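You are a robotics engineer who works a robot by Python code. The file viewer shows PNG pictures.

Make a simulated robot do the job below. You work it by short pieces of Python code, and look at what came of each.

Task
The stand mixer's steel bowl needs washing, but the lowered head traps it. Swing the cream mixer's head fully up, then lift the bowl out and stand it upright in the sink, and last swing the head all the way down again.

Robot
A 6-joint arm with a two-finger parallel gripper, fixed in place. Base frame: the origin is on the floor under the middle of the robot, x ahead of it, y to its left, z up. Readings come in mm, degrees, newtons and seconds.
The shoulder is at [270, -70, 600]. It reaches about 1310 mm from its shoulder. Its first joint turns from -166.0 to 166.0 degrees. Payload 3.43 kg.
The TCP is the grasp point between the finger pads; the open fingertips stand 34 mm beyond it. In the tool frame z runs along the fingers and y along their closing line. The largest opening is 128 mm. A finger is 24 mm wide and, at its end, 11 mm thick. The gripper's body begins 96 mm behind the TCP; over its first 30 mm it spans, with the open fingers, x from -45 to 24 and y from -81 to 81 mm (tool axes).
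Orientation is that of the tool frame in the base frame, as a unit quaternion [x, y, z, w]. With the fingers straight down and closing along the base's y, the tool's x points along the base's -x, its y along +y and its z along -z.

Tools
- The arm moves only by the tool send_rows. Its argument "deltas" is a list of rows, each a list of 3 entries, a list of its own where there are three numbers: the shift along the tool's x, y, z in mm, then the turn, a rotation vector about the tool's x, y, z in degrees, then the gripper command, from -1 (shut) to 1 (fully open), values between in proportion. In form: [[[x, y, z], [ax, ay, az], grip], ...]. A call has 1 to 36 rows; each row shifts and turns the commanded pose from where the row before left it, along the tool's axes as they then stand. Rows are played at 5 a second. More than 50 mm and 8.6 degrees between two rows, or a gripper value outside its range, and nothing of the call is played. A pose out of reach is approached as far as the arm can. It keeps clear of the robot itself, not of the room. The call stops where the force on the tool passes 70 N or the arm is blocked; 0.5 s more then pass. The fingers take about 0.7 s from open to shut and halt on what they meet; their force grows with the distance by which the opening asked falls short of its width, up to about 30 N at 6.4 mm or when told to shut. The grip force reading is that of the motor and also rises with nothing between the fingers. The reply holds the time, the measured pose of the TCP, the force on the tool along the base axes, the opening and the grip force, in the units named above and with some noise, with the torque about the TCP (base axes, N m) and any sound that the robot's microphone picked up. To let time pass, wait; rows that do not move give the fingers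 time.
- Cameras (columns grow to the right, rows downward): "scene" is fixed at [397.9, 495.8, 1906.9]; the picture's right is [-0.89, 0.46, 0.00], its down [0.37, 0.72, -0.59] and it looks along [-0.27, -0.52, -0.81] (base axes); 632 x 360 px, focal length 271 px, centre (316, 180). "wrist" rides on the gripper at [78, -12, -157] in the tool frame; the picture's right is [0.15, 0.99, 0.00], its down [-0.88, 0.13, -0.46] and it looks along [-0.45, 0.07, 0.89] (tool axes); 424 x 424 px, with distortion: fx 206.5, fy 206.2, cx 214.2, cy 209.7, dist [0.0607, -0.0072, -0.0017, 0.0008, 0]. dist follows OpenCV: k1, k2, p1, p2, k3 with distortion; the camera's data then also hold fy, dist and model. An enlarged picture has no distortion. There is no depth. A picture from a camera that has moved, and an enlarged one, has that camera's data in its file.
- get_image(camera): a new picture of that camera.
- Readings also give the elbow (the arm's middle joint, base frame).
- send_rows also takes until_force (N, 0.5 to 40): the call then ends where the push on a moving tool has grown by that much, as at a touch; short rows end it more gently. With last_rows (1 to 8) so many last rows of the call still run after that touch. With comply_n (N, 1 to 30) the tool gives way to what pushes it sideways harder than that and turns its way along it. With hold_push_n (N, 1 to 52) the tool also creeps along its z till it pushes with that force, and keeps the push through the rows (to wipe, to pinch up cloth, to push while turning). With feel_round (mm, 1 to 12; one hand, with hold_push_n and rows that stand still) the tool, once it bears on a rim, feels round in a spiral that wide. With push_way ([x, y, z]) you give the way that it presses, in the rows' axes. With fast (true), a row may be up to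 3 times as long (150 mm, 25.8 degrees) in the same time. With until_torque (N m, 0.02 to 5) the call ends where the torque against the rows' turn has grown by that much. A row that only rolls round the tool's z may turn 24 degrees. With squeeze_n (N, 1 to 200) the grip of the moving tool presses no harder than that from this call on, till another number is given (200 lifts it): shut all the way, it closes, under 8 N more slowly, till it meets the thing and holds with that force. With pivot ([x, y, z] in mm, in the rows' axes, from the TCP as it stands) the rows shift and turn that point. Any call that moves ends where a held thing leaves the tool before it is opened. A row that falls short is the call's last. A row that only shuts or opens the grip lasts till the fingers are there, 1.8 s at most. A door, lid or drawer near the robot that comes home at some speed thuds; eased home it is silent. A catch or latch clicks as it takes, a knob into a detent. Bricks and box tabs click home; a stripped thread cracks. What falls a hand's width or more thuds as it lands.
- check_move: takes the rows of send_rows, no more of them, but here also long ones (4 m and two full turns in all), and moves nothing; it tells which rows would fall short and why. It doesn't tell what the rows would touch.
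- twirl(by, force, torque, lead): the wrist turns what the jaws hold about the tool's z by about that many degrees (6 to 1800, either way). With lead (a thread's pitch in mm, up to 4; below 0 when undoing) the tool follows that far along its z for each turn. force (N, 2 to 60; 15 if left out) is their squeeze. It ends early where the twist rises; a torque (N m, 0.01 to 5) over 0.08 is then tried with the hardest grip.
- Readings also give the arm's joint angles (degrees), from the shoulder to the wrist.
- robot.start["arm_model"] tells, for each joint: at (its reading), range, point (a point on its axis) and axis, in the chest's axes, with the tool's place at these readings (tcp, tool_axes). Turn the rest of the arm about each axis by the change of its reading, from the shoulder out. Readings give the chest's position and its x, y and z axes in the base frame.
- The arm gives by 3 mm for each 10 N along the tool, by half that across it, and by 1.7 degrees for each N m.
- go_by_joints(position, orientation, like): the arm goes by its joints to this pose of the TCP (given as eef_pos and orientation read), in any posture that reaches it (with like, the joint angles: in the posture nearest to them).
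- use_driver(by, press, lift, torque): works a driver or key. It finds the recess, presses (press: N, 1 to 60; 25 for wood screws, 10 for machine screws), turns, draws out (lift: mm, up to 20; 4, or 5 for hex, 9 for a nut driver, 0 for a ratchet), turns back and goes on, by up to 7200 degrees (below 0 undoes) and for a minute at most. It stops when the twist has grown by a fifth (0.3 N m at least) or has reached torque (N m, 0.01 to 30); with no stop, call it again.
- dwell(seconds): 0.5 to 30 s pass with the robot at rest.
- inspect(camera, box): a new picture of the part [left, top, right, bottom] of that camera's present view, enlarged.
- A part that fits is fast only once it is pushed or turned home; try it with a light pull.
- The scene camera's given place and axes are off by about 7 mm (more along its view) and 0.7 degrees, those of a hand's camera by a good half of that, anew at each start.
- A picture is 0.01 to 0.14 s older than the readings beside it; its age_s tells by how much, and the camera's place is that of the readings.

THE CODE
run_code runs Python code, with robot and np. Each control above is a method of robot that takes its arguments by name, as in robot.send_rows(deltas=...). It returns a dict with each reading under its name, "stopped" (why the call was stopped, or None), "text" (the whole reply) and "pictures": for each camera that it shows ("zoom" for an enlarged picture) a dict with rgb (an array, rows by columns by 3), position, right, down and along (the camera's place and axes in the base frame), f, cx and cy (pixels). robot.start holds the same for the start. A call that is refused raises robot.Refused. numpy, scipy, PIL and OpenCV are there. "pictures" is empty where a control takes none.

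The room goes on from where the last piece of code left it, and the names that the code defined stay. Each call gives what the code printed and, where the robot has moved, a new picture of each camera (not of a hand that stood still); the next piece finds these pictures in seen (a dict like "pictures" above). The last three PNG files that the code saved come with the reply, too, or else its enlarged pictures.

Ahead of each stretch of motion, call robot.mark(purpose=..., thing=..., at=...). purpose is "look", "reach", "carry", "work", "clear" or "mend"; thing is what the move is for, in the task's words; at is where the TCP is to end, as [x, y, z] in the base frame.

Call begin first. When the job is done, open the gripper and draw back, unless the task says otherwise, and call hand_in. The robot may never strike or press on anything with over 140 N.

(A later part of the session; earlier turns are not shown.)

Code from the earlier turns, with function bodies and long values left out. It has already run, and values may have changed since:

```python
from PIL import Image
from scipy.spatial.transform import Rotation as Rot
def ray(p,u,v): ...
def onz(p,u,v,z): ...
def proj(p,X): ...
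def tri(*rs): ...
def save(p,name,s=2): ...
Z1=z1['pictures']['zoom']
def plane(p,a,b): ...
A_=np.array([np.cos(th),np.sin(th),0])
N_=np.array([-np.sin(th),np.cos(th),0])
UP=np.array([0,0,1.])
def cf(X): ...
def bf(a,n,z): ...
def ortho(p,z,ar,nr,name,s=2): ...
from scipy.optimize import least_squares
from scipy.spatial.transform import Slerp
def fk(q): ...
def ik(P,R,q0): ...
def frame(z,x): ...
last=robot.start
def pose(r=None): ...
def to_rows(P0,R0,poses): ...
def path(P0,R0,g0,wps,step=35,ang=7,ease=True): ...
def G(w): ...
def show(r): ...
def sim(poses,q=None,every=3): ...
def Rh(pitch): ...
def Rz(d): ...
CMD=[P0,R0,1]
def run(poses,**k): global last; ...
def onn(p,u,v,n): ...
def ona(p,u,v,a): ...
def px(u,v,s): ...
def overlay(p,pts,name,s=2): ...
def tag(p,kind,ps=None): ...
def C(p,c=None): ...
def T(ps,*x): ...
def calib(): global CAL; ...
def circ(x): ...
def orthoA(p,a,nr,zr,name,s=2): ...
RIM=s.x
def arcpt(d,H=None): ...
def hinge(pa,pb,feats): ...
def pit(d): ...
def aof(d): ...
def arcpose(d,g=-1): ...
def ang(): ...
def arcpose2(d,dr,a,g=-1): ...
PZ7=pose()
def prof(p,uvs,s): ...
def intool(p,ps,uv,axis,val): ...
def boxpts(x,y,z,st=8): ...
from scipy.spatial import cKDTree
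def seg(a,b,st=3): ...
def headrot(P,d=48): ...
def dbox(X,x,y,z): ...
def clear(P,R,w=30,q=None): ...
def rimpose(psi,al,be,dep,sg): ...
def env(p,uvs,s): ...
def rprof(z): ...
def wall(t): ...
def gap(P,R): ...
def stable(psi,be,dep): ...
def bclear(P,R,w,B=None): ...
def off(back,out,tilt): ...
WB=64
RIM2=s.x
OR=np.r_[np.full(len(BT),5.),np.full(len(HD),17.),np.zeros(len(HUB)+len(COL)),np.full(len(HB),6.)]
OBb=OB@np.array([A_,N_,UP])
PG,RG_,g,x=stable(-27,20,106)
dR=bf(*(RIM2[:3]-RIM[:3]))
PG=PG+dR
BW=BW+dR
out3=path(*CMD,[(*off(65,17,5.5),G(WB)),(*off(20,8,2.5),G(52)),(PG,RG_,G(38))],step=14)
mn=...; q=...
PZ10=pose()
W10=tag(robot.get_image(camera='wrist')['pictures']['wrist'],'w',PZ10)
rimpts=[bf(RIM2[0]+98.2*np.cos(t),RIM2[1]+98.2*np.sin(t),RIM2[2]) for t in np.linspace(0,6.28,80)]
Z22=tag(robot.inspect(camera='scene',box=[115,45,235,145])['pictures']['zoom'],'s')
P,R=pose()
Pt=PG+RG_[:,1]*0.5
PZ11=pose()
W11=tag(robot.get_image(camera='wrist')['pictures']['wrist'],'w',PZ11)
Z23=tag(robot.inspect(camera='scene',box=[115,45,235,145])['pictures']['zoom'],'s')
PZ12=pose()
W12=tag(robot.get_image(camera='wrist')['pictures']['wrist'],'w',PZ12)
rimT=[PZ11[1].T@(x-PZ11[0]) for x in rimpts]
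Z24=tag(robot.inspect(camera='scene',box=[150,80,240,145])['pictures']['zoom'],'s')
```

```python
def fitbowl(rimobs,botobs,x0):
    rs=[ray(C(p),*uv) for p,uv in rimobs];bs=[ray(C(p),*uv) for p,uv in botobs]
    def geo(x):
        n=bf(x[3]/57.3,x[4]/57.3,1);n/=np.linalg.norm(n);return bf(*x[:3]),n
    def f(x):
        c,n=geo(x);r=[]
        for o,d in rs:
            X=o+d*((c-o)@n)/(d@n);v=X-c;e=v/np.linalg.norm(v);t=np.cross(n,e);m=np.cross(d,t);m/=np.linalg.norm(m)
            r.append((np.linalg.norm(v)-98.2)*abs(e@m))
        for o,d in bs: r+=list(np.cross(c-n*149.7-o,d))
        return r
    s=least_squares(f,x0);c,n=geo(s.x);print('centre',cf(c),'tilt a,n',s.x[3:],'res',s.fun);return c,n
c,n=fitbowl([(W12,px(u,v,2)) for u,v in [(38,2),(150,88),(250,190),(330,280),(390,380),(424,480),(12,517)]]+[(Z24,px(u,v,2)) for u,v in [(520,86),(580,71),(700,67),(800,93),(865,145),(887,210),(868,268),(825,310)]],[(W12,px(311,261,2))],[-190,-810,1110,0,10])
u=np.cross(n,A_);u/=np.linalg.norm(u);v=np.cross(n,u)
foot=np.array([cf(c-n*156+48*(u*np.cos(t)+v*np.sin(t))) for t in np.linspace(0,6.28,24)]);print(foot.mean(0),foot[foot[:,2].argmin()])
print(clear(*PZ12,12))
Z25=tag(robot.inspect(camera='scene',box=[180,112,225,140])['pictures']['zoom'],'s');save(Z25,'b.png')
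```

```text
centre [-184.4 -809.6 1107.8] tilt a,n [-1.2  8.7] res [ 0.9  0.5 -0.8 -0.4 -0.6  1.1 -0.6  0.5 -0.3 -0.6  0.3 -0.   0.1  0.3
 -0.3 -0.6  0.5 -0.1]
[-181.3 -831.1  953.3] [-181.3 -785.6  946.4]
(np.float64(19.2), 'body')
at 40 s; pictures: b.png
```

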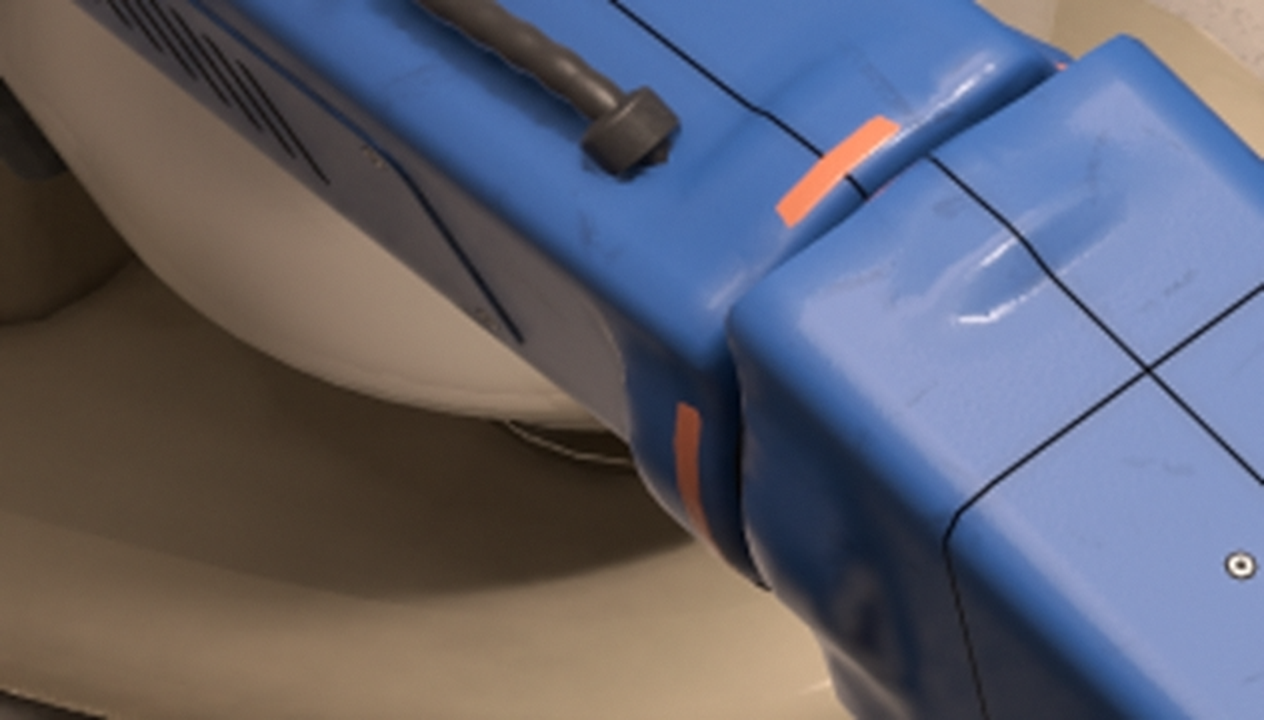

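```python
P,R=CMD[0],CMD[1]
ps=path(*CMD,[(P+bf(4,0,9),R,-1),(P+bf(16,0,20),R,-1)],step=8)
print([clear(p+PZ12[0]-P,r,12) for p,r,g in ps])
r=run(ps,until_force=8);PZ13=pose()
def rimof(c,n):
    u=np.cross(n,A_);u/=np.linalg.norm(u);v=np.cross(n,u);return [c+98.2*(u*np.cos(t)+v*np.sin(t)) for t in np.linspace(0,6.28,80)]+[c-149.7*n]
rimT=[PZ12[1].T@(x-PZ12[0]) for x in rimof(c,n)]
W13=tag(robot.get_image(camera='wrist')['pictures']['wrist'],'w',PZ13)
overlay(C(W13),[T(PZ13,*x) for x in rimT],'a.png',2)
Z26=tag(robot.inspect(camera='scene',box=[150,75,240,140])['pictures']['zoom'],'s');overlay(C(Z26),[T(PZ13,*x) for x in rimT],'b.png')
```

```text
[(np.float64(18.2), 'body'), (np.float64(15.8), 'body'), (np.float64(13.3), 'body'), (np.float64(11.7), 'body'), (np.float64(11.0), 'body'), (np.float64(11.1), 'body')]
stop None t 41.3 cf [-105.8 -885.2 1077.5] F [ 1.4 -1.2 -5.8] M [-0.38, -0.3, -0.01] w 11.9 29.5 q [62.3, 10.7, 0.0, 65.2, -11.8, 86.8, 21.9]
at 41 s; pictures: scene, wrist, a.png, b.png
```

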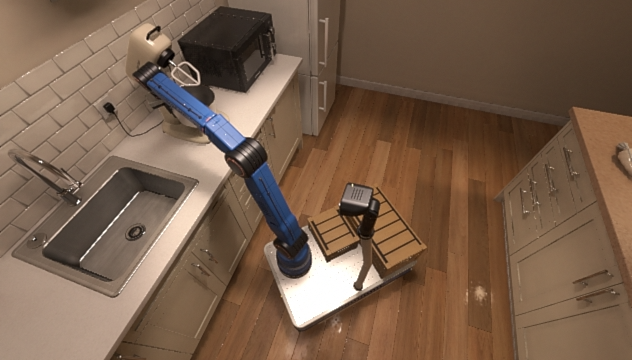

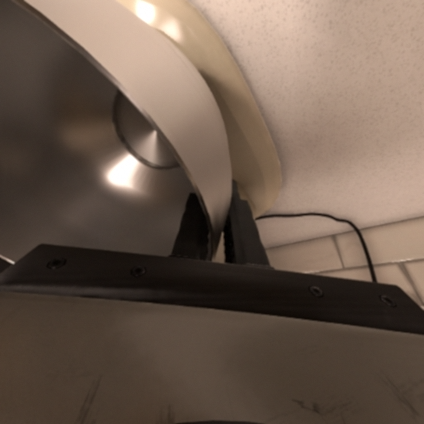

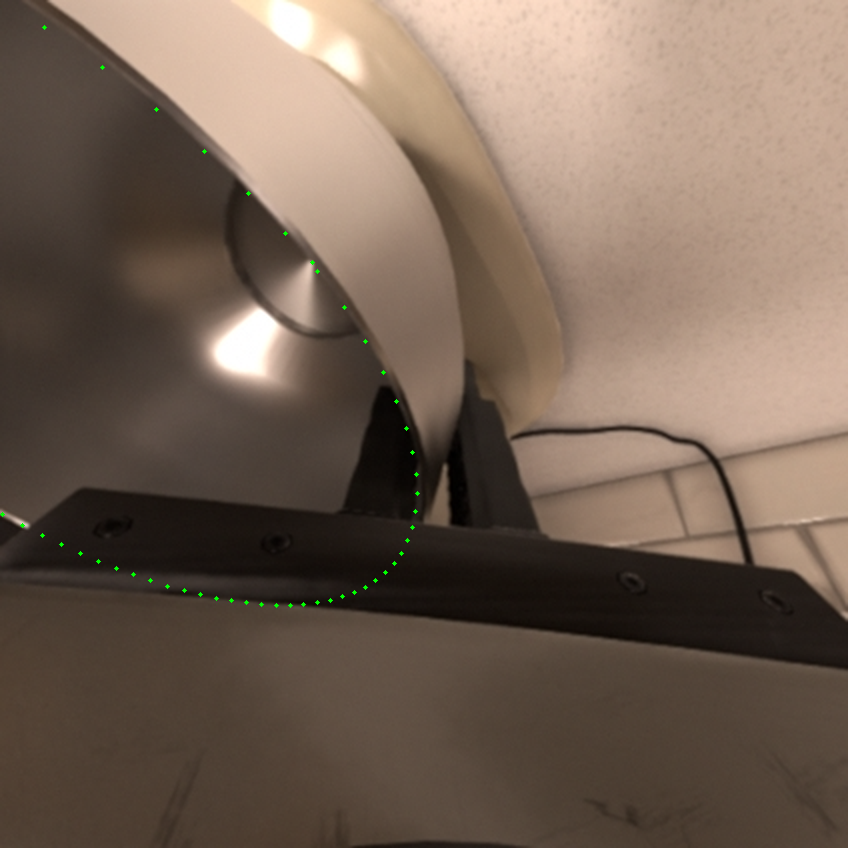

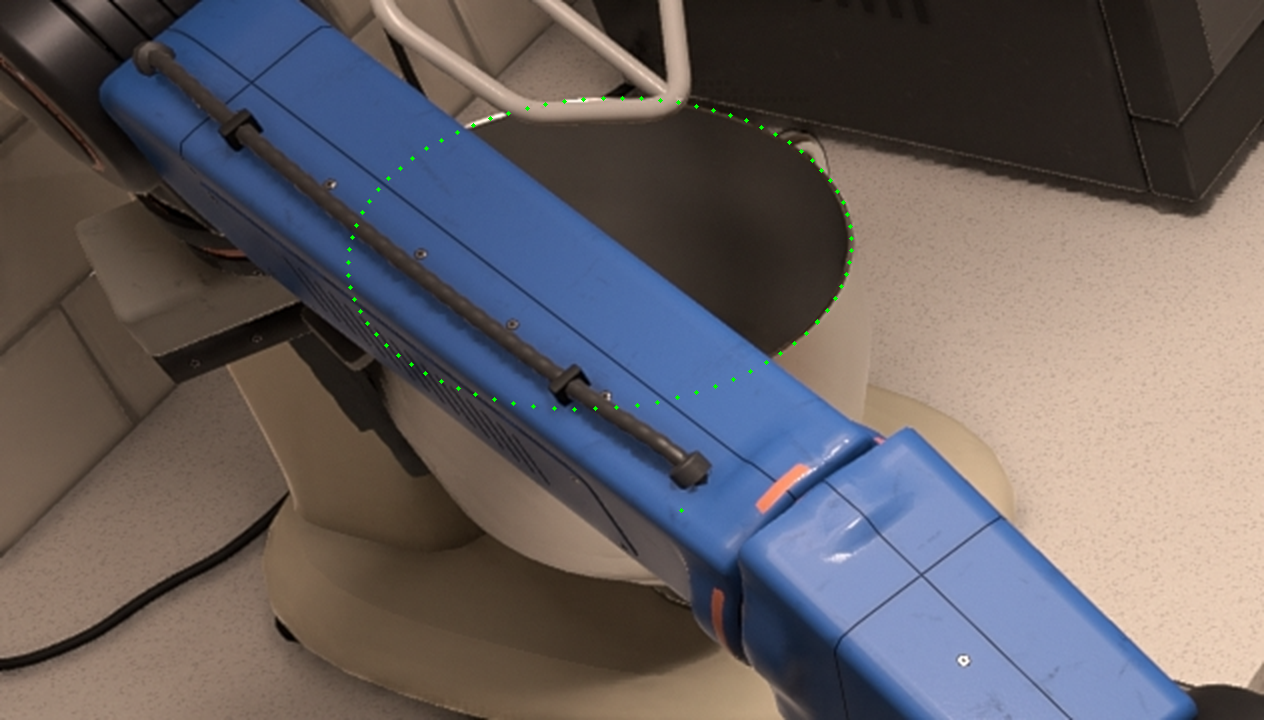

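```python
cT=PZ12[1].T@(c-PZ12[0]);nT=PZ12[1].T@n
P,R=pose();CMD[0],CMD[1]=P,R
nw=R@nT;ax=np.cross(nw,UP);lev=ax/np.linalg.norm(ax)*np.arcsin(np.linalg.norm(ax))
def bp(a,n_,z,yaw,l,g=-1):
    Rn=Rz(yaw)@Rot.from_rotvec(lev*l).as_matrix()@PZ13[1];return (bf(a,n_,z)-Rn@cT,Rn,g)
print(cf(P+R@cT))
ps=path(*CMD,[bp(-95,-812,1134,2,.1),bp(100,-820,1128,30,1),bp(250,-828,1092,52,1),bp(286,-842,1010,55,1),bp(288,-845,930,55,1)],step=30)
TAP=np.vstack([seg(a,b) for a,b in [((391,-908,1115),(391,-915,1170)),((391,-915,1170),(391,-962,1240)),((391,-962,1240),(391,-1037,1265))]])@np.array([A_,N_,UP])
EDGE=np.vstack([seg((160,-1050,913),(160,-750,913)),seg((160,-750,913),(195,-711,913)),seg((195,-711,913),(600,-711,913))])@np.array([A_,N_,UP])
u=np.cross(nT,[1,0,0]);u/=np.linalg.norm(u);v=np.cross(nT,u)
BWT=np.array([cT-nT*(1102-z)+max(rprof(z),50)*(u*np.cos(t)+v*np.sin(t)) for z in np.arange(1102,943,-4) for t in np.linspace(0,6.28,90)])
OBm=OBb;ORm=OR;OBb=np.vstack([OBm,TAP,EDGE]);OR=np.r_[ORm,np.full(len(TAP),14.),np.zeros(len(EDGE))]
q=last['joint angles'];mn=99
for p_,r_,g in ps:
    q,e=ik(p_,r_,q);cl=clear(p_,r_,12,q);B=p_+BWT@r_.T;cb=(cKDTree(B).query(OBb)[0]-OR).min();mn=min(mn,cl[0],cb)
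    print(cf(p_),q,round(e,1),float(cl[0]),cl[1],round(cb),round(B[:,2].min()))
print(mn,len(ps))
```

```text
[-170.2 -811.7 1127.3]
[ -95.4 -885.1 1078.6] [ 61.5  11.    0.   65.3 -11.9  86.7  22.3] 0.0 17.1 body 29 967
[ -74.6 -884.6 1080.7] [ 59.7  10.4   0.   65.8 -12.4  87.3  23.5] 0.0 33.6 body 29 969
[ -45.  -883.4 1082.7] [ 57.    9.7   0.   66.5 -13.   88.   25.1] 0.0 60.6 body 34 972
[ -15.5 -881.6 1082.9] [ 54.4   9.    0.   67.4 -13.5  88.5  25.5] 0.0 87.5 body 43 974
[  13.8 -878.5 1082.2] [ 51.8   8.1   0.   68.4 -13.7  88.8  24.1] 0.0 113.9 body 54 975
[  43.2 -874.  1080.7] [ 49.2   7.3   0.   69.6 -13.9  89.1  22.8] 0.0 140.7 body 70 976
[  72.4 -868.5 1078.7] [ 46.5   6.5   0.   70.8 -14.   89.4  21.5] 0.0 145.3 fing 84 976
[ 101.6 -862.4 1076.2] [ 43.8   5.8   0.   71.9 -14.2  89.6  20.3] 0.0 130.9 fing 98 975
[ 130.7 -856.1 1073.2] [ 41.    5.2   0.   72.9 -14.3  89.9  19.1] 0.0 121.7 fing 89 974
[ 159.7 -850.1 1070. ] [ 38.2   4.8   0.   73.7 -14.4  90.2  18. ] 0.0 118.8 fing 71 973
[ 188.6 -844.7 1066.7] [ 35.4   4.6   0.   74.3 -14.5  90.5  16.9] 0.0 118.0 body 60 972
[ 219.3 -838.9 1062.9] [ 32.5   4.1   0.   75.4 -14.3  89.7  15.8] 0.0 97.5 body 55 968
[ 251.9 -832.3 1058. ] [ 29.5   3.7   0.   76.5 -14.1  88.8  15. ] 0.0 82.3 body 50 963
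[ 283.6 -826.1 1051.8] [ 26.5   3.4   0.   77.5 -13.9  87.8  14.2] 0.0 78.2 motor 44 957
[ 312.1 -821.1 1044.1] [ 23.9   3.3   0.   78.6 -13.6  86.5  12.9] 0.0 67.6 motor 38 949
[ 334.8 -818.4 1034.5] [ 22.    3.3   0.   79.8 -13.2  84.9  11. ] 0.0 65.8 motor 43 940
[ 351.3 -819.2 1019.2] [ 20.7   3.5   0.   81.3 -13.1  83.   10.8] 0.0 61.3 motor 50 924
[ 365.8 -822.9  991.3] [ 19.6   4.    0.   84.1 -13.2  79.8  11.6] 0.0 56.5 motor 46 897
[ 374.8 -826.7  959.3] [ 19.1   4.3   0.   87.4 -13.3  76.1  12. ] 0.0 58.7 motor 39 865
[ 376.7 -828.5  930.3] [ 19.    4.5   0.   90.7 -13.4  72.8  12.5] 0.0 64.8 motor 33 835
[ 377.6 -829.8  900.8] [ 19.    4.7   0.   93.9 -13.7  69.5  13.4] 0.0 77.7 motor 30 806
[ 377.9 -830.4  879.6] [ 19.    4.9   0.   96.1 -13.9  67.1  14. ] 0.0 66.3 body 30 785
[ 377.9 -830.5  868.8] [ 19.    5.1   0.   97.2 -14.1  65.9  14.4] 0.0 60.5 body 30 774
17.1 23
at 41 s; pictures: none, as the robot has not moved
```

```python
robot.mark(purpose='carry',thing="steel bowl",at=bp(288,-845,901,55,1)[0].tolist())
r=run(ps);PZ14=pose()
W14=tag(robot.get_image(camera='wrist')['pictures']['wrist'],'w',PZ14)
overlay(C(W14),[T(PZ14,*x) for x in rimT],'a.png',2)
Z27=tag(robot.inspect(camera='scene',box=[50,140,220,270])['pictures']['zoom'],'s');overlay(C(Z27),[T(PZ14,*x) for x in rimT],'b.png')
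print(cf(T(PZ14,*cT)),cf(PZ14[1]@nT)*57.3)
```

```text
stop None t 46.4 cf [ 379.1 -830.   867.9] F [-0.1 -0.4 -4.5] M [0.06, -0.51, 0.0] w 11.8 29.9 q [18.8, 5.0, 0.0, 96.7, -13.6, 67.1, 14.1]
[ 289.1 -845.2  928.9] [-0.  -0.8 57.3]
at 46 s; pictures: scene, wrist, a.png, b.png
```

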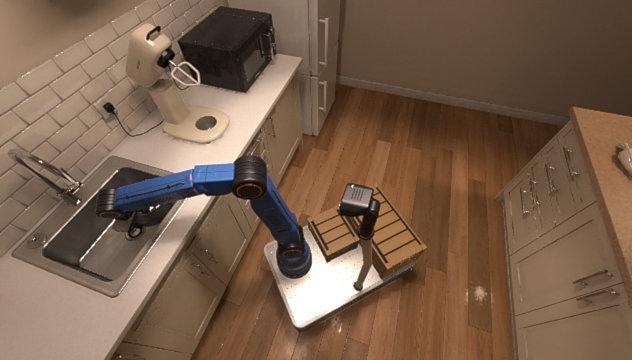

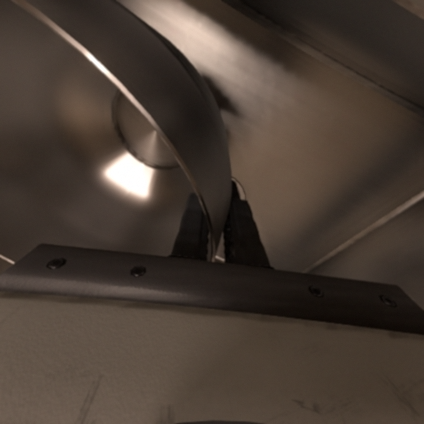

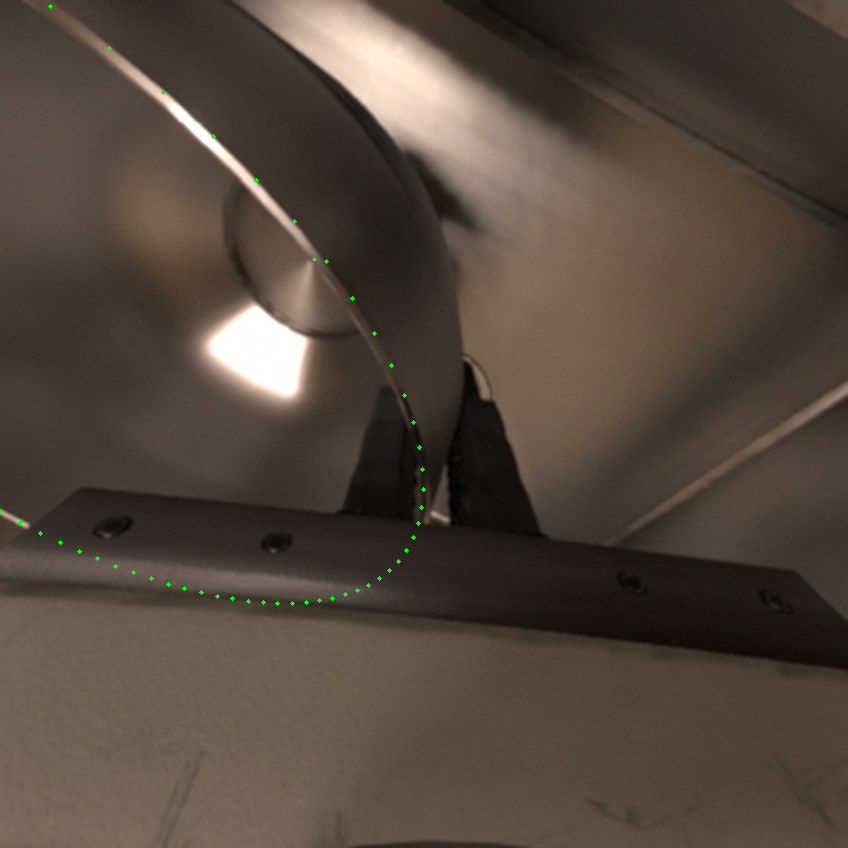

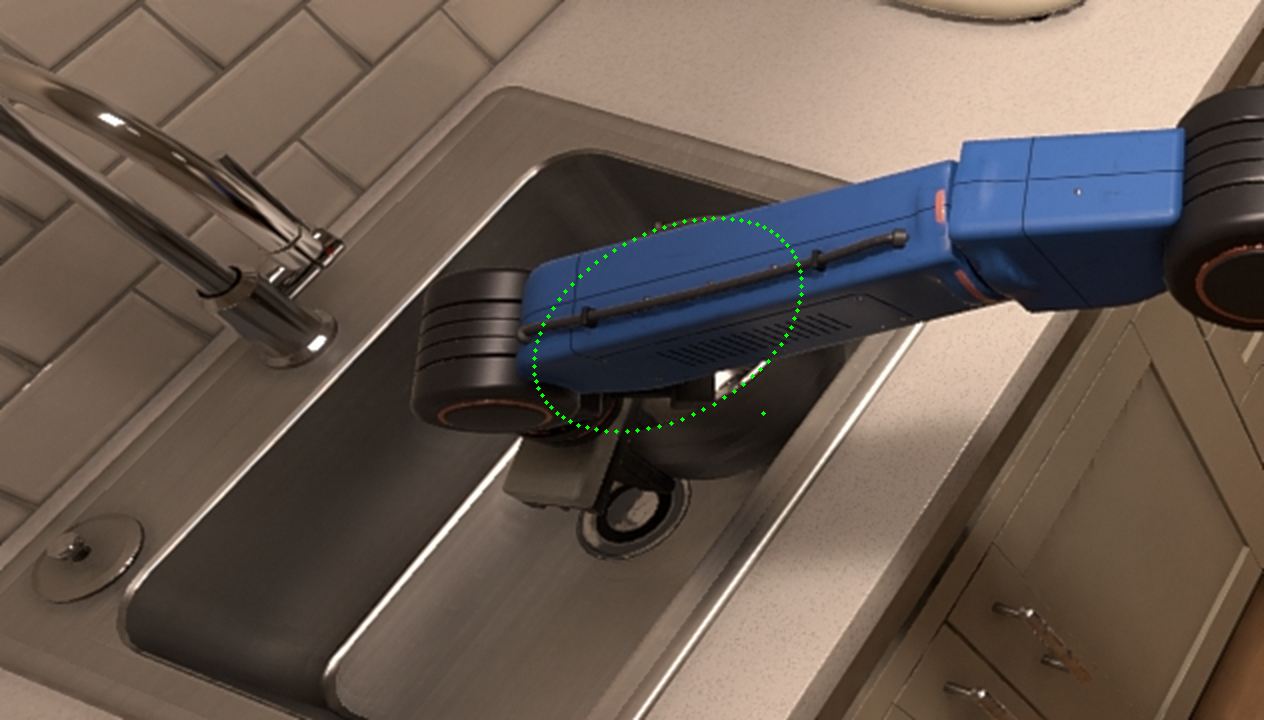

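```python
P,R=pose();CMD[0],CMD[1]=P,R
r=run([(P-UP*d,R,-1) for d in [5,10,14,17]+list(np.arange(19.5,60,2.5))],until_force=5);PZ15=pose()
print(cf(T(PZ15,*cT)),cf(PZ15[1]@nT)*57.3)
W15=tag(robot.get_image(camera='wrist')['pictures']['wrist'],'w',PZ15)
overlay(C(W15),[T(PZ15,*x) for x in rimT],'a.png',2)
```

```text
stop stopped in row 17: the force on the tool changed by as much as was asked; the commanded pose now lies on the row's line, as far along as the tool got t 50.3 cf [ 378.6 -830.   825.2] F [-0.6  0.3 -4.6] M [0.02, -0.43, -0.02] w 11.9 30.0 q [18.3, 5.4, 0.0, 101.7, -15.8, 61.4, 16.9]
   stopped in row 17: the force on the tool changed by as much as was asked; the commanded pose now lies on the row's line, as far along as the tool got
[ 289.5 -843.8  887.7] [ 0.8  0.4 57.3]
at 50 s; pictures: scene, wrist, a.png
```

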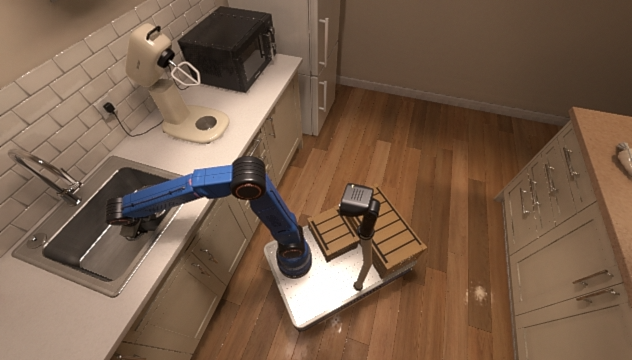

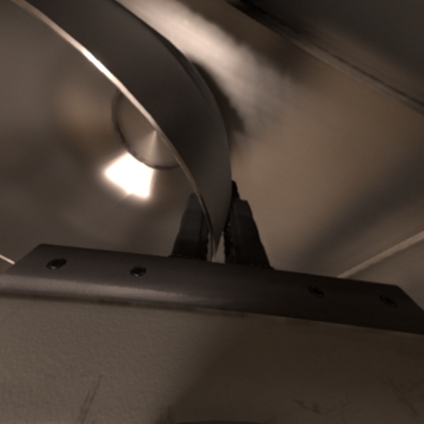

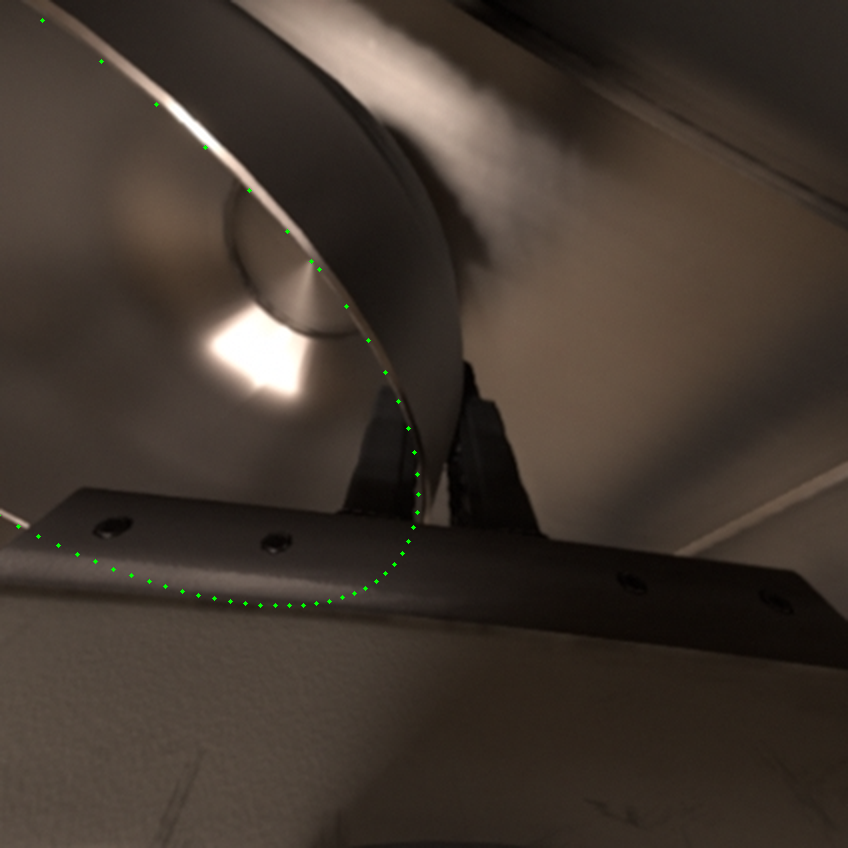

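```python
P,R=CMD[0]-UP*1.3,CMD[1]
BS=PZ15[0]+BWT@PZ15[1].T
up=path(P,R,G(38),[(P-R[:,2]*150,R,G(38))],step=28)
BS2=BS[BS[:,2]>760]
q=last['joint angles']
for p_,r_,g in up:
    q,e=ik(p_,r_,q);print(cf(p_),clear(p_,r_,38,q),np.array(bclear(p_,r_,38,BS2)))
r=run([(P,R,-1)])
robot.mark(purpose='clear',thing="steel bowl",at=up[-1][0].tolist())
if r['wrist_force'][2]>-3.5:
    r=run([(P,R,G(24)),(P,R,G(38))]+up);PZ16=pose()
    W16=tag(robot.get_image(camera='wrist')['pictures']['wrist'],'w',PZ16)
    overlay(C(W16),[T(PZ15,*x) for x in rimT],'a.png',2)
```

```text
[ 379.6 -827.5  832.1] (np.float64(37.2), 'cam') [13.2 13.5 33.9]
[ 381.7 -822.4  848.4] (np.float64(44.8), 'body') [13.2 13.5 50.8]
[ 384.6 -815.2  871.7] (np.float64(48.5), 'body') [13.2 14.8 75.1]
[ 387.5 -807.9  895. ] (np.float64(62.1), 'body') [13.2 18.3 99.3]
[ 390.4 -800.7  918.4] (np.float64(64.9), 'fing') [ 13.2  22.7 123.6]
[ 393.3 -793.4  941.7] (np.float64(64.9), 'fing') [ 25.2  33.4 147.9]
[ 395.3 -788.4  958. ] (np.float64(64.9), 'fing') [ 40.4  46.5 165. ]
[ 396.3 -785.9  966.2] (np.float64(64.9), 'fing') [ 48.6  54.  173.5]
stop None t 51.1 cf [ 377.4 -828.8  824. ] F [ 0.6  1.3 -0.7] M [-0.06, -0.17, -0.02] w 11.9 30.0 q [18.4, 5.4, 0.0, 101.6, -15.6, 61.6, 16.7]
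stop None t 55.3 cf [ 393.6 -787.5  966.2] F [ 0.  -0.4 -0.7] M [0.03, 0.01, 0.01] w 38.2 0.0 q [15.1, 1.6, 0.0, 89.4, -14.1, 77.9, 15.6]
at 55 s; pictures: scene, wrist, a.png
```

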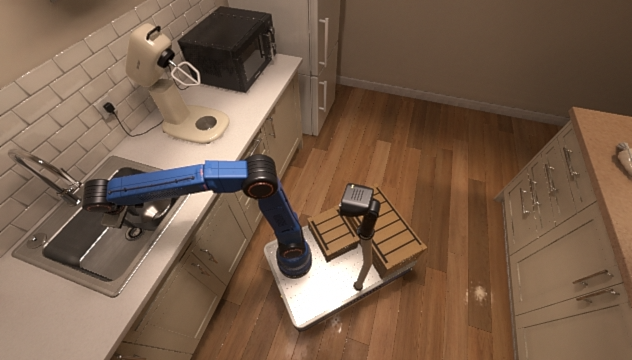

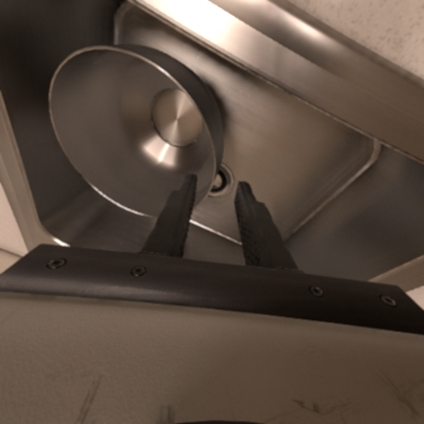

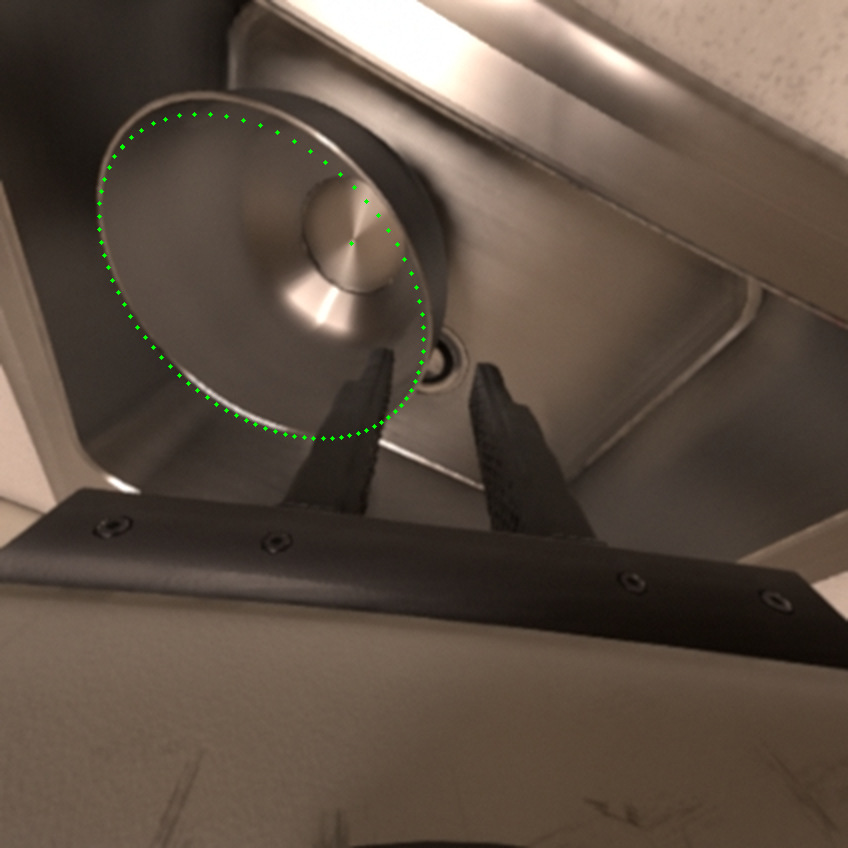

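```python
ro=[(W16,px(u,v,2)) for u,v in [(97,200),(120,130),(200,91),(290,112),(360,165),(415,255),(432,340),(410,400),(320,440),(200,392),(125,305)]]
c2,n2=fitbowl(ro,[(W16,px(357,238,2))],[289,-840,888,0,0])
CMD[0],CMD[1]=pose()
R7=PZ7[1];P7=PZ7[0]-UP*1.0;Ppre=P7-R7[:,2]*55
sl=Slerp([0,1],Rot.from_matrix([CMD[1],R7]))
ps=path(*CMD,[(bf(320,-765,1060),sl(.12).as_matrix(),G(38)),(bf(60,-745,1290),sl(.55).as_matrix(),G(34)),(bf(-140,-760,1405),sl(.92).as_matrix(),G(30)),(Ppre,R7,G(30))],step=38)
q=last['joint angles'];mn=99
for i,(p_,r_,g) in enumerate(ps):
    q,e=ik(p_,r_,q);cl=clear(p_,r_,(g+1)*64,q);mn=min(mn,cl[0],30-e*10)
    if i%2==0: print(cf(p_),q,round(e,1),float(cl[0]),cl[1])
print(mn,len(ps))
if mn>20 and n2[2]>np.cos(np.radians(6)):
    robot.mark(purpose='reach',thing="mixer's head",at=P7.tolist())
    r=run(ps);PZ17=pose()
    Z28=tag(robot.inspect(camera='scene',box=[90,160,200,250])['pictures']['zoom'],'s');overlay(C(Z28),rimof(c2,n2),'b.png')
    Z29=tag(robot.inspect(camera='scene',box=[105,25,221,105])['pictures']['zoom'],'s');save(Z29,'a.png')
    print(cf(Ppre),Rot.from_matrix(PZ17[1].T@R7).as_rotvec(degrees=True))
```

```text
centre [ 292.7 -833.3  894.3] tilt a,n [-0.4  1.1] res [-0.7 -0.8 -0.2  0.7  0.8 -1.1 -0.1 -0.2  0.7  0.5  0.2  0.3  0.8 -0.4]
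[ 386.2 -784.6  976.6] [ 16.2   0.9   0.   89.3 -13.3  77.5  15.5] 0.0 67.7 fing
[ 348.7 -771.4 1026.3] [ 20.3  -3.2   0.   88.2 -10.   77.7  16. ] 0.0 92.6 fing
[ 300.4 -762.2 1081.1] [26.8 -6.9  0.  86.1 -4.8 77.2 16. ] 0.0 132.2 fing
[ 247.8 -755.8 1134.2] [35.2 -9.8  0.  83.7  2.2 76.2 15.7] 0.0 148.5 fing
[ 192.1 -750.6 1185.6] [ 45.3 -11.4   0.   80.5  10.8  75.8  14.7] 0.0 194.8 fing
[ 134.6 -746.9 1234.1] [ 56.3 -11.7   0.   76.8  20.5  76.3  14. ] 0.0 220.3 body
[  76.5 -745.1 1278.4] [ 67.1 -10.7   0.   72.9  30.4  77.   14.5] 0.0 187.7 fing
[  17.7 -745.6 1319.2] [77.  -9.2  0.  69.7 40.  76.3 17.8] 0.0 141.5 fing
[ -43.2 -748.7 1358.5] [85.  -6.9  0.  66.2 48.2 74.3 23.6] 0.0 111.3 fing
[-104.1 -754.8 1391. ] [90.7 -4.2  0.  63.1 54.2 70.3 31. ] 0.0 79.5 fing
[-163.  -772.4 1411.6] [93.4 -1.   0.  60.3 57.2 64.5 38.8] 0.0 62.0 fing
[-193.  -801.3 1418.1] [92.6  2.1  0.  57.2 56.6 60.4 43.7] 0.0 37.7 fing
29.999999999955854 23
stop None t 60.3 cf [-191.1 -801.4 1417.7] F [ 0.2  0.6 -0.3] M [0.02, -0.02, -0.03] w 29.0 0.0 q [92.7, 1.8, 0.0, 57.3, 56.9, 60.4, 43.7]
[-193.  -801.3 1418.1] [ 0.3 -0.1  0. ]
at 60 s; pictures: scene, wrist, b.png, a.png
```

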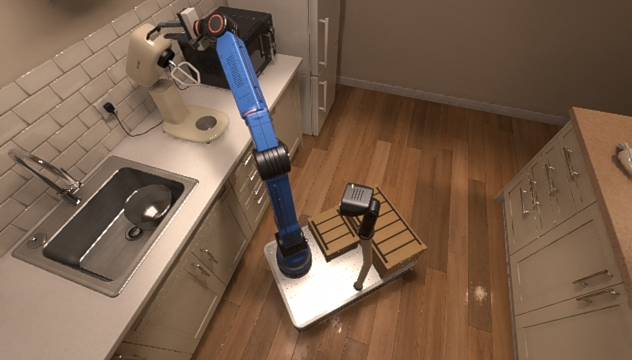

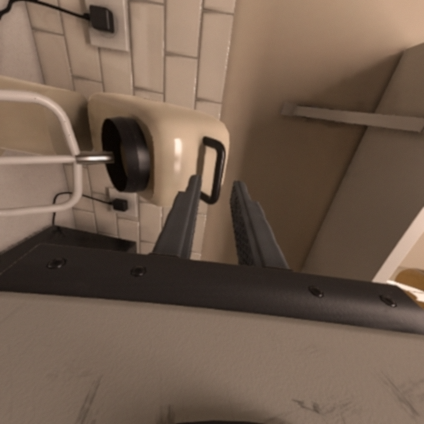

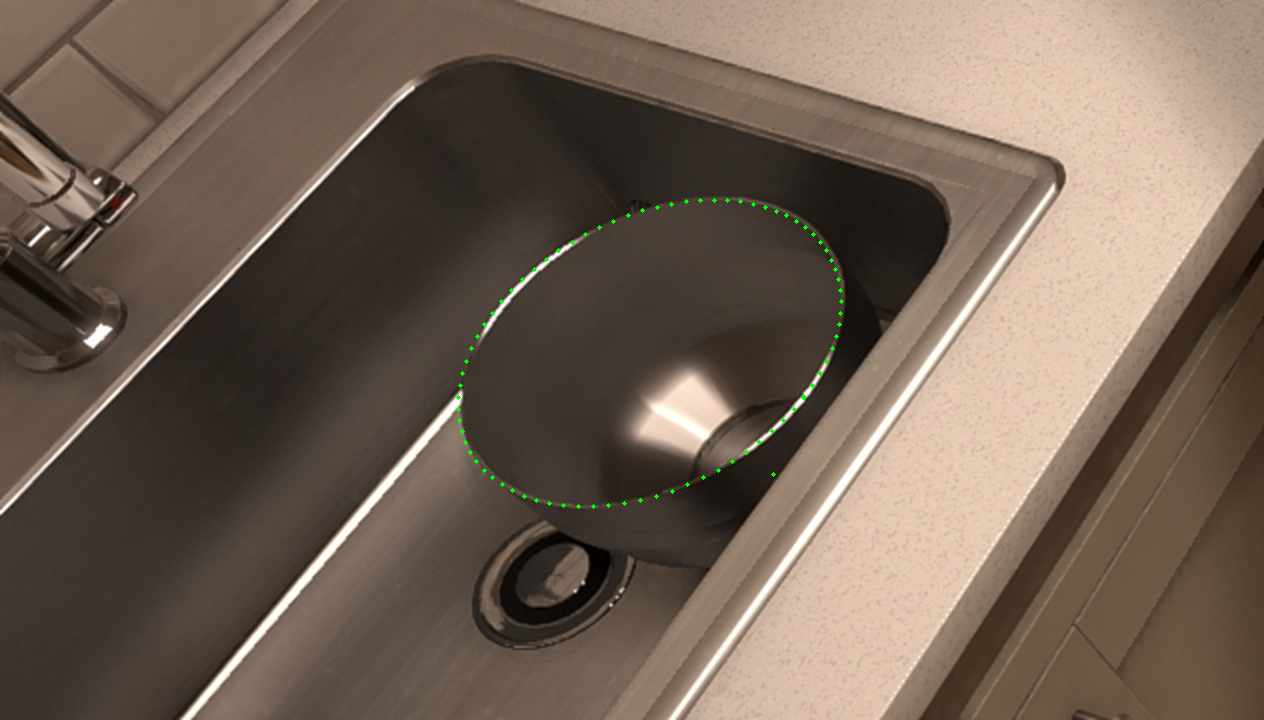

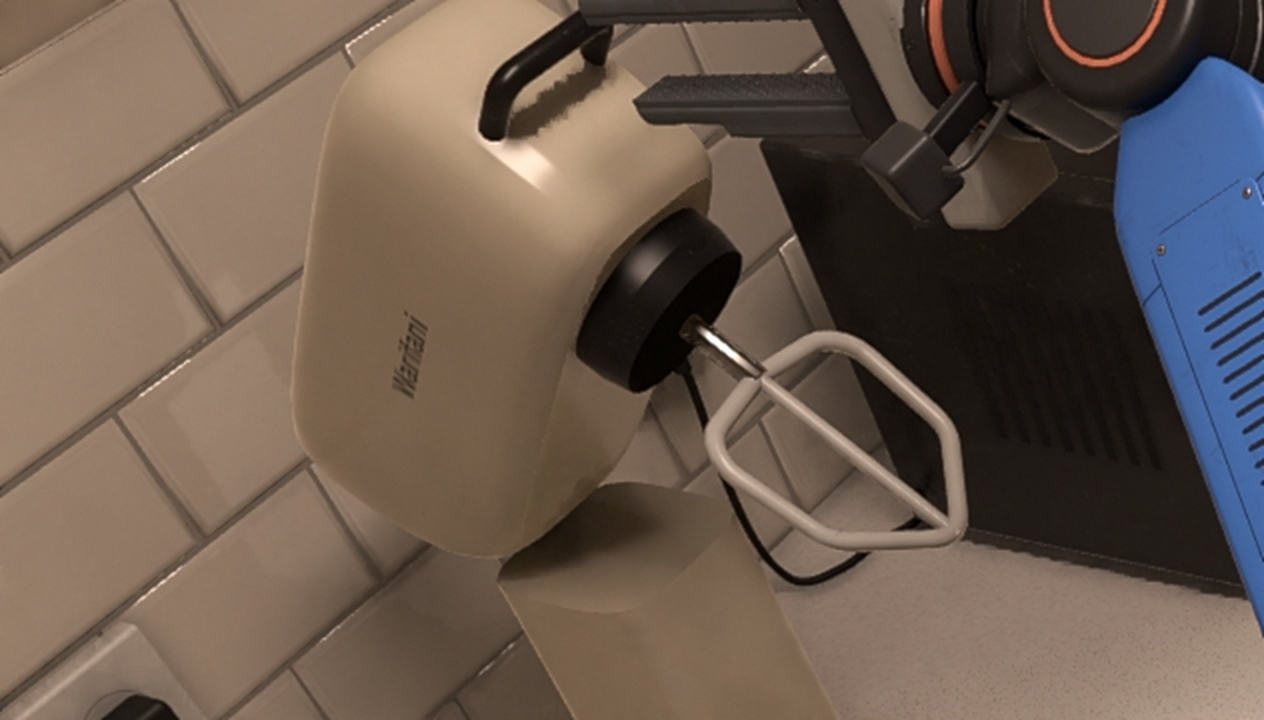

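```python
CMD[0]=(CMD[0]+2*PZ17[0])/3
P7=PZ7[0]-UP*0.7-R7[:,2]*0.7
ps=path(*CMD,[(P7,R7,G(22))],step=20)
ps=[(p_,r_,G(22)) for p_,r_,g in ps]
r=run(ps+[(P7,R7,-1)]*2);PZ18=pose();ang()
W18z=tag(robot.inspect(camera='wrist',box=[140,90,300,250])['pictures']['zoom'],'w',PZ18);save(W18z,'c.png',2)
```

```text
stop None t 62.6 cf [-193.2 -854.  1409.6] F [-2.4  2.2  1.8] M [0.0, -0.34, -0.04] w 10.7 30.1 q [88.3, 5.6, 0.0, 53.7, 53.3, 57.3, 46.7]
   mean force: [-2.27, 0.49, 0.97]
angle 48.07087564591053 dr -1.511825566080745 Ft -0.9324784012528987 Fr 2.6620037020673144
at 63 s; pictures: scene, wrist, c.png
```

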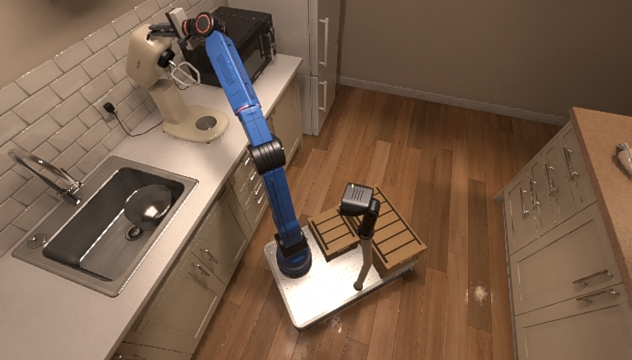

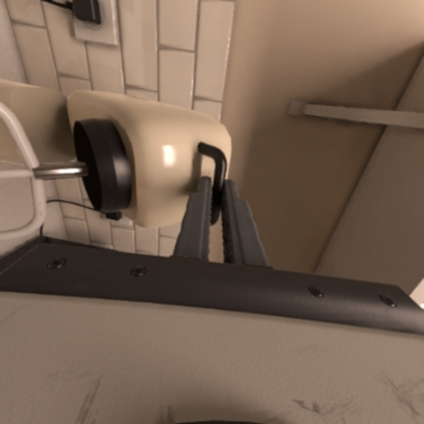

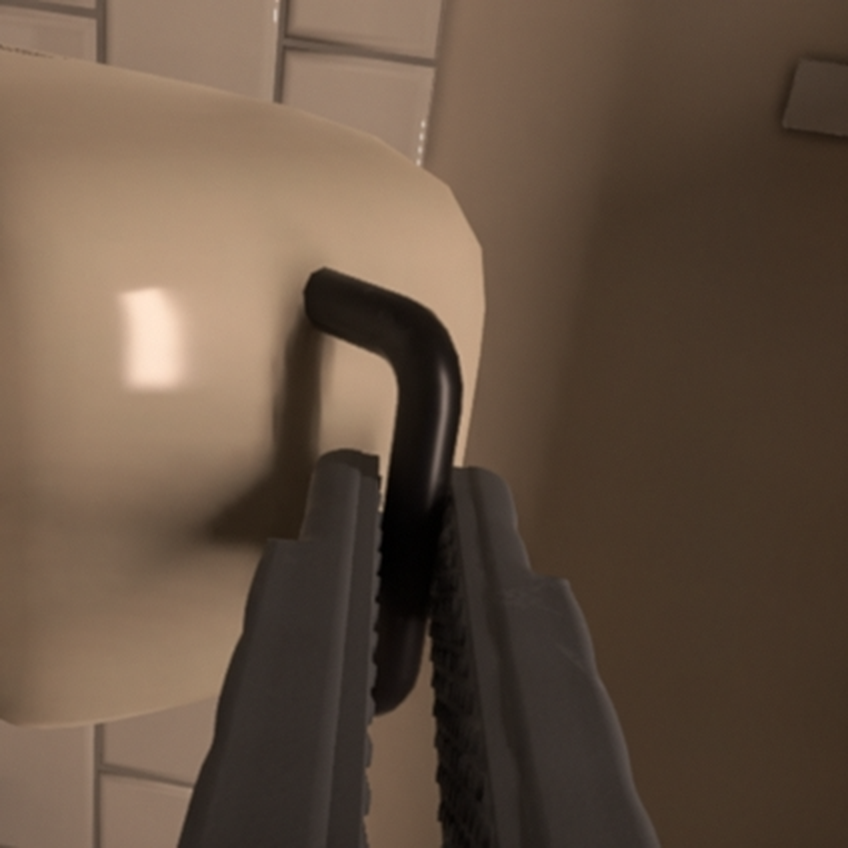

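```python
ds=[47.4,46.2]+list(np.linspace(44.4,4,21))+[2.8,1.8,1.1,.5,0,-.5,-1,-1.5,-2,-2.5]
ps=[arcpose2(d,np.interp(d,[0,11,33,48],[0,0,-.2,-1.5]),-193) for d in ds]
robot.mark(purpose='work',thing="mixer's head",at=arcpose(0)[0].tolist())
r=run(ps,until_force=15);PZ19=pose();ang()
Z30=tag(robot.inspect(camera='scene',box=[150,65,230,125])['pictures']['zoom'],'s');save(Z30,'b.png')
```

```text
stop stopped in row 32: the force on the tool changed by as much as was asked; the commanded pose now lies on the row's line, as far along as the tool got t 74.8 cf [-194.4 -706.6 1195.5] F [-1.1  5.2 -0.5] M [-0.01, -0.05, -0.13] w 10.7 30.5 q [103.0, -13.4, 0.0, 108.1, 99.8, 58.2, -8.9]
   heard: click
   stopped in row 32: the force on the tool changed by as much as was asked; the commanded pose now lies on the row's line, as far along as the tool got
angle -0.27651142250610544 dr 0.49510678968357524 Ft -1.4403466629777222 Fr 4.9722134060597565
at 75 s; pictures: scene, wrist, b.png
```

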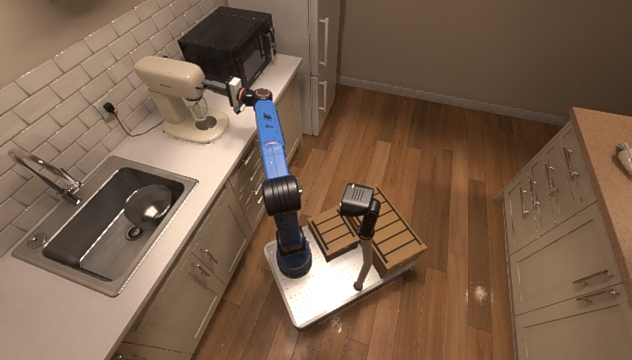

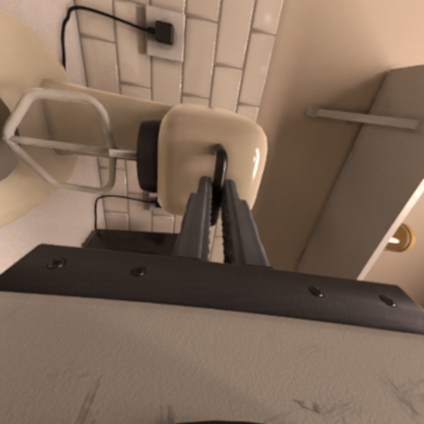

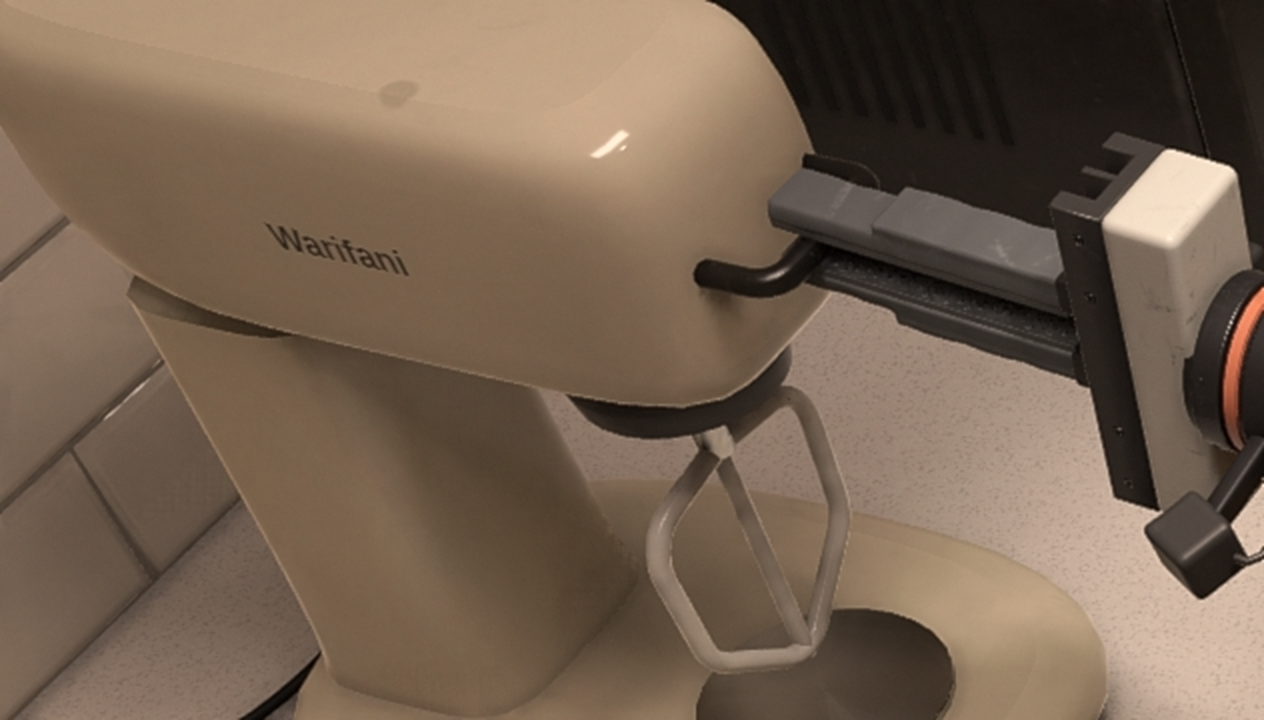

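```python
P,R=CMD[0],CMD[1]
ps=path(P,R,G(36),[(P-R[:,2]*100,R,1)],step=28)
robot.mark(purpose='clear',thing="mixer's head",at=ps[-1][0].tolist())
r=run([(P,R,G(36))]+ps)
Z31=tag(robot.inspect(camera='scene',box=[120,45,240,150])['pictures']['zoom'],'s')
Image.fromarray(np.vstack([Z1['rgb'],Z31['rgb']])).save('a.png')
Z32=tag(robot.inspect(camera='scene',box=[0,130,220,310])['pictures']['zoom'],'s');overlay(C(Z32),rimof(c2,n2)[:-1:2],'b.png')
```

```text
stop None t 77.7 cf [-192.4 -608.5 1188.1] F [-0.2  0.5 -0.1] M [-0.03, -0.01, -0.01] w 127.9 0.0 q [116.1, -17.9, 0.0, 112.2, 96.9, 71.0, -6.2]
at 78 s; pictures: scene, wrist, a.png, b.png
```

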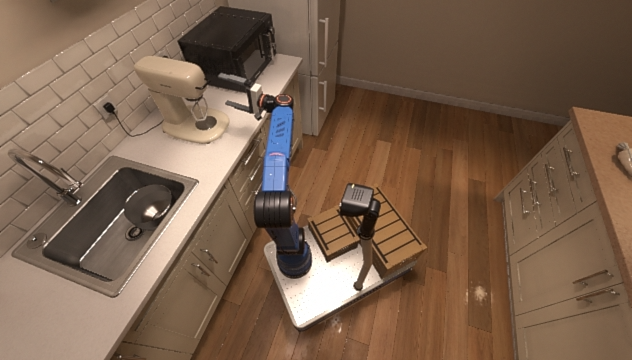

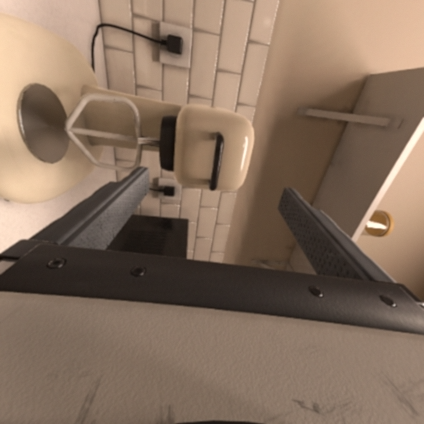

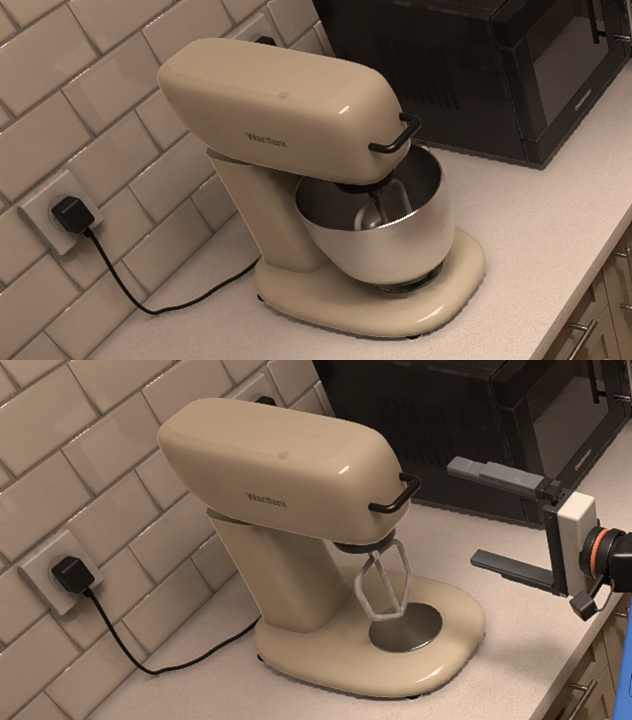

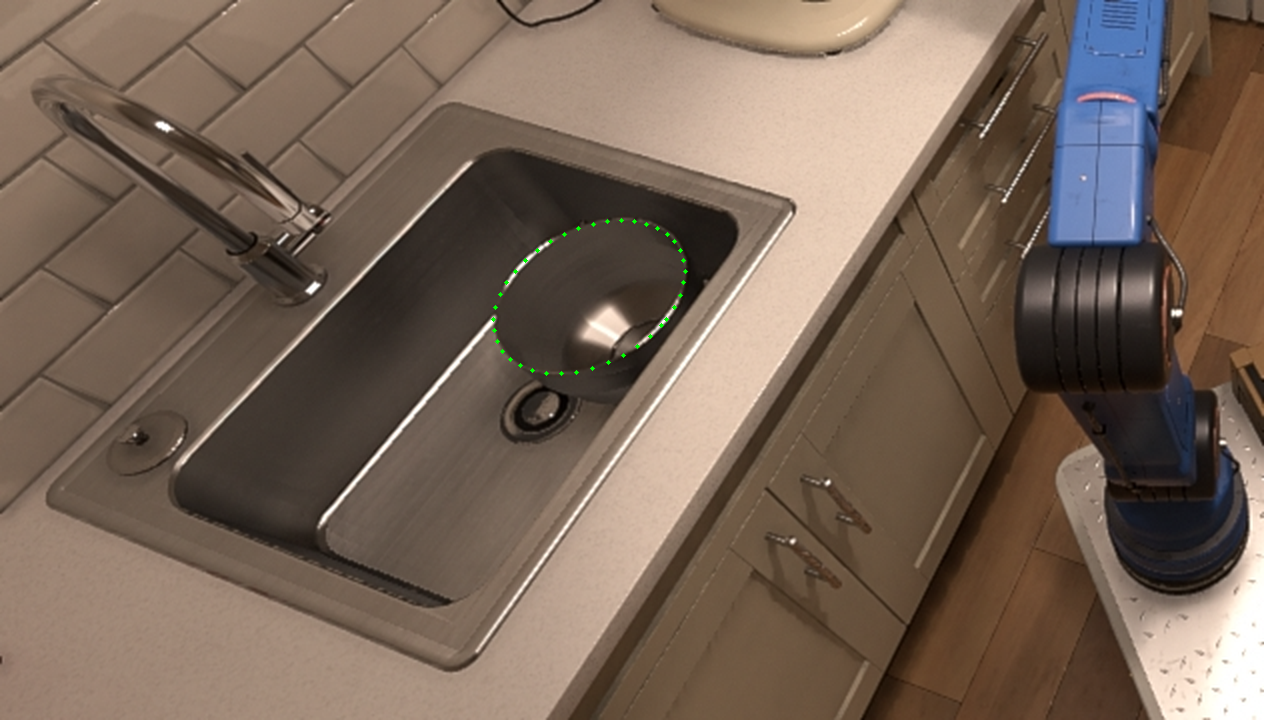

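Request:
hand_in()

```text
Handed in.
```

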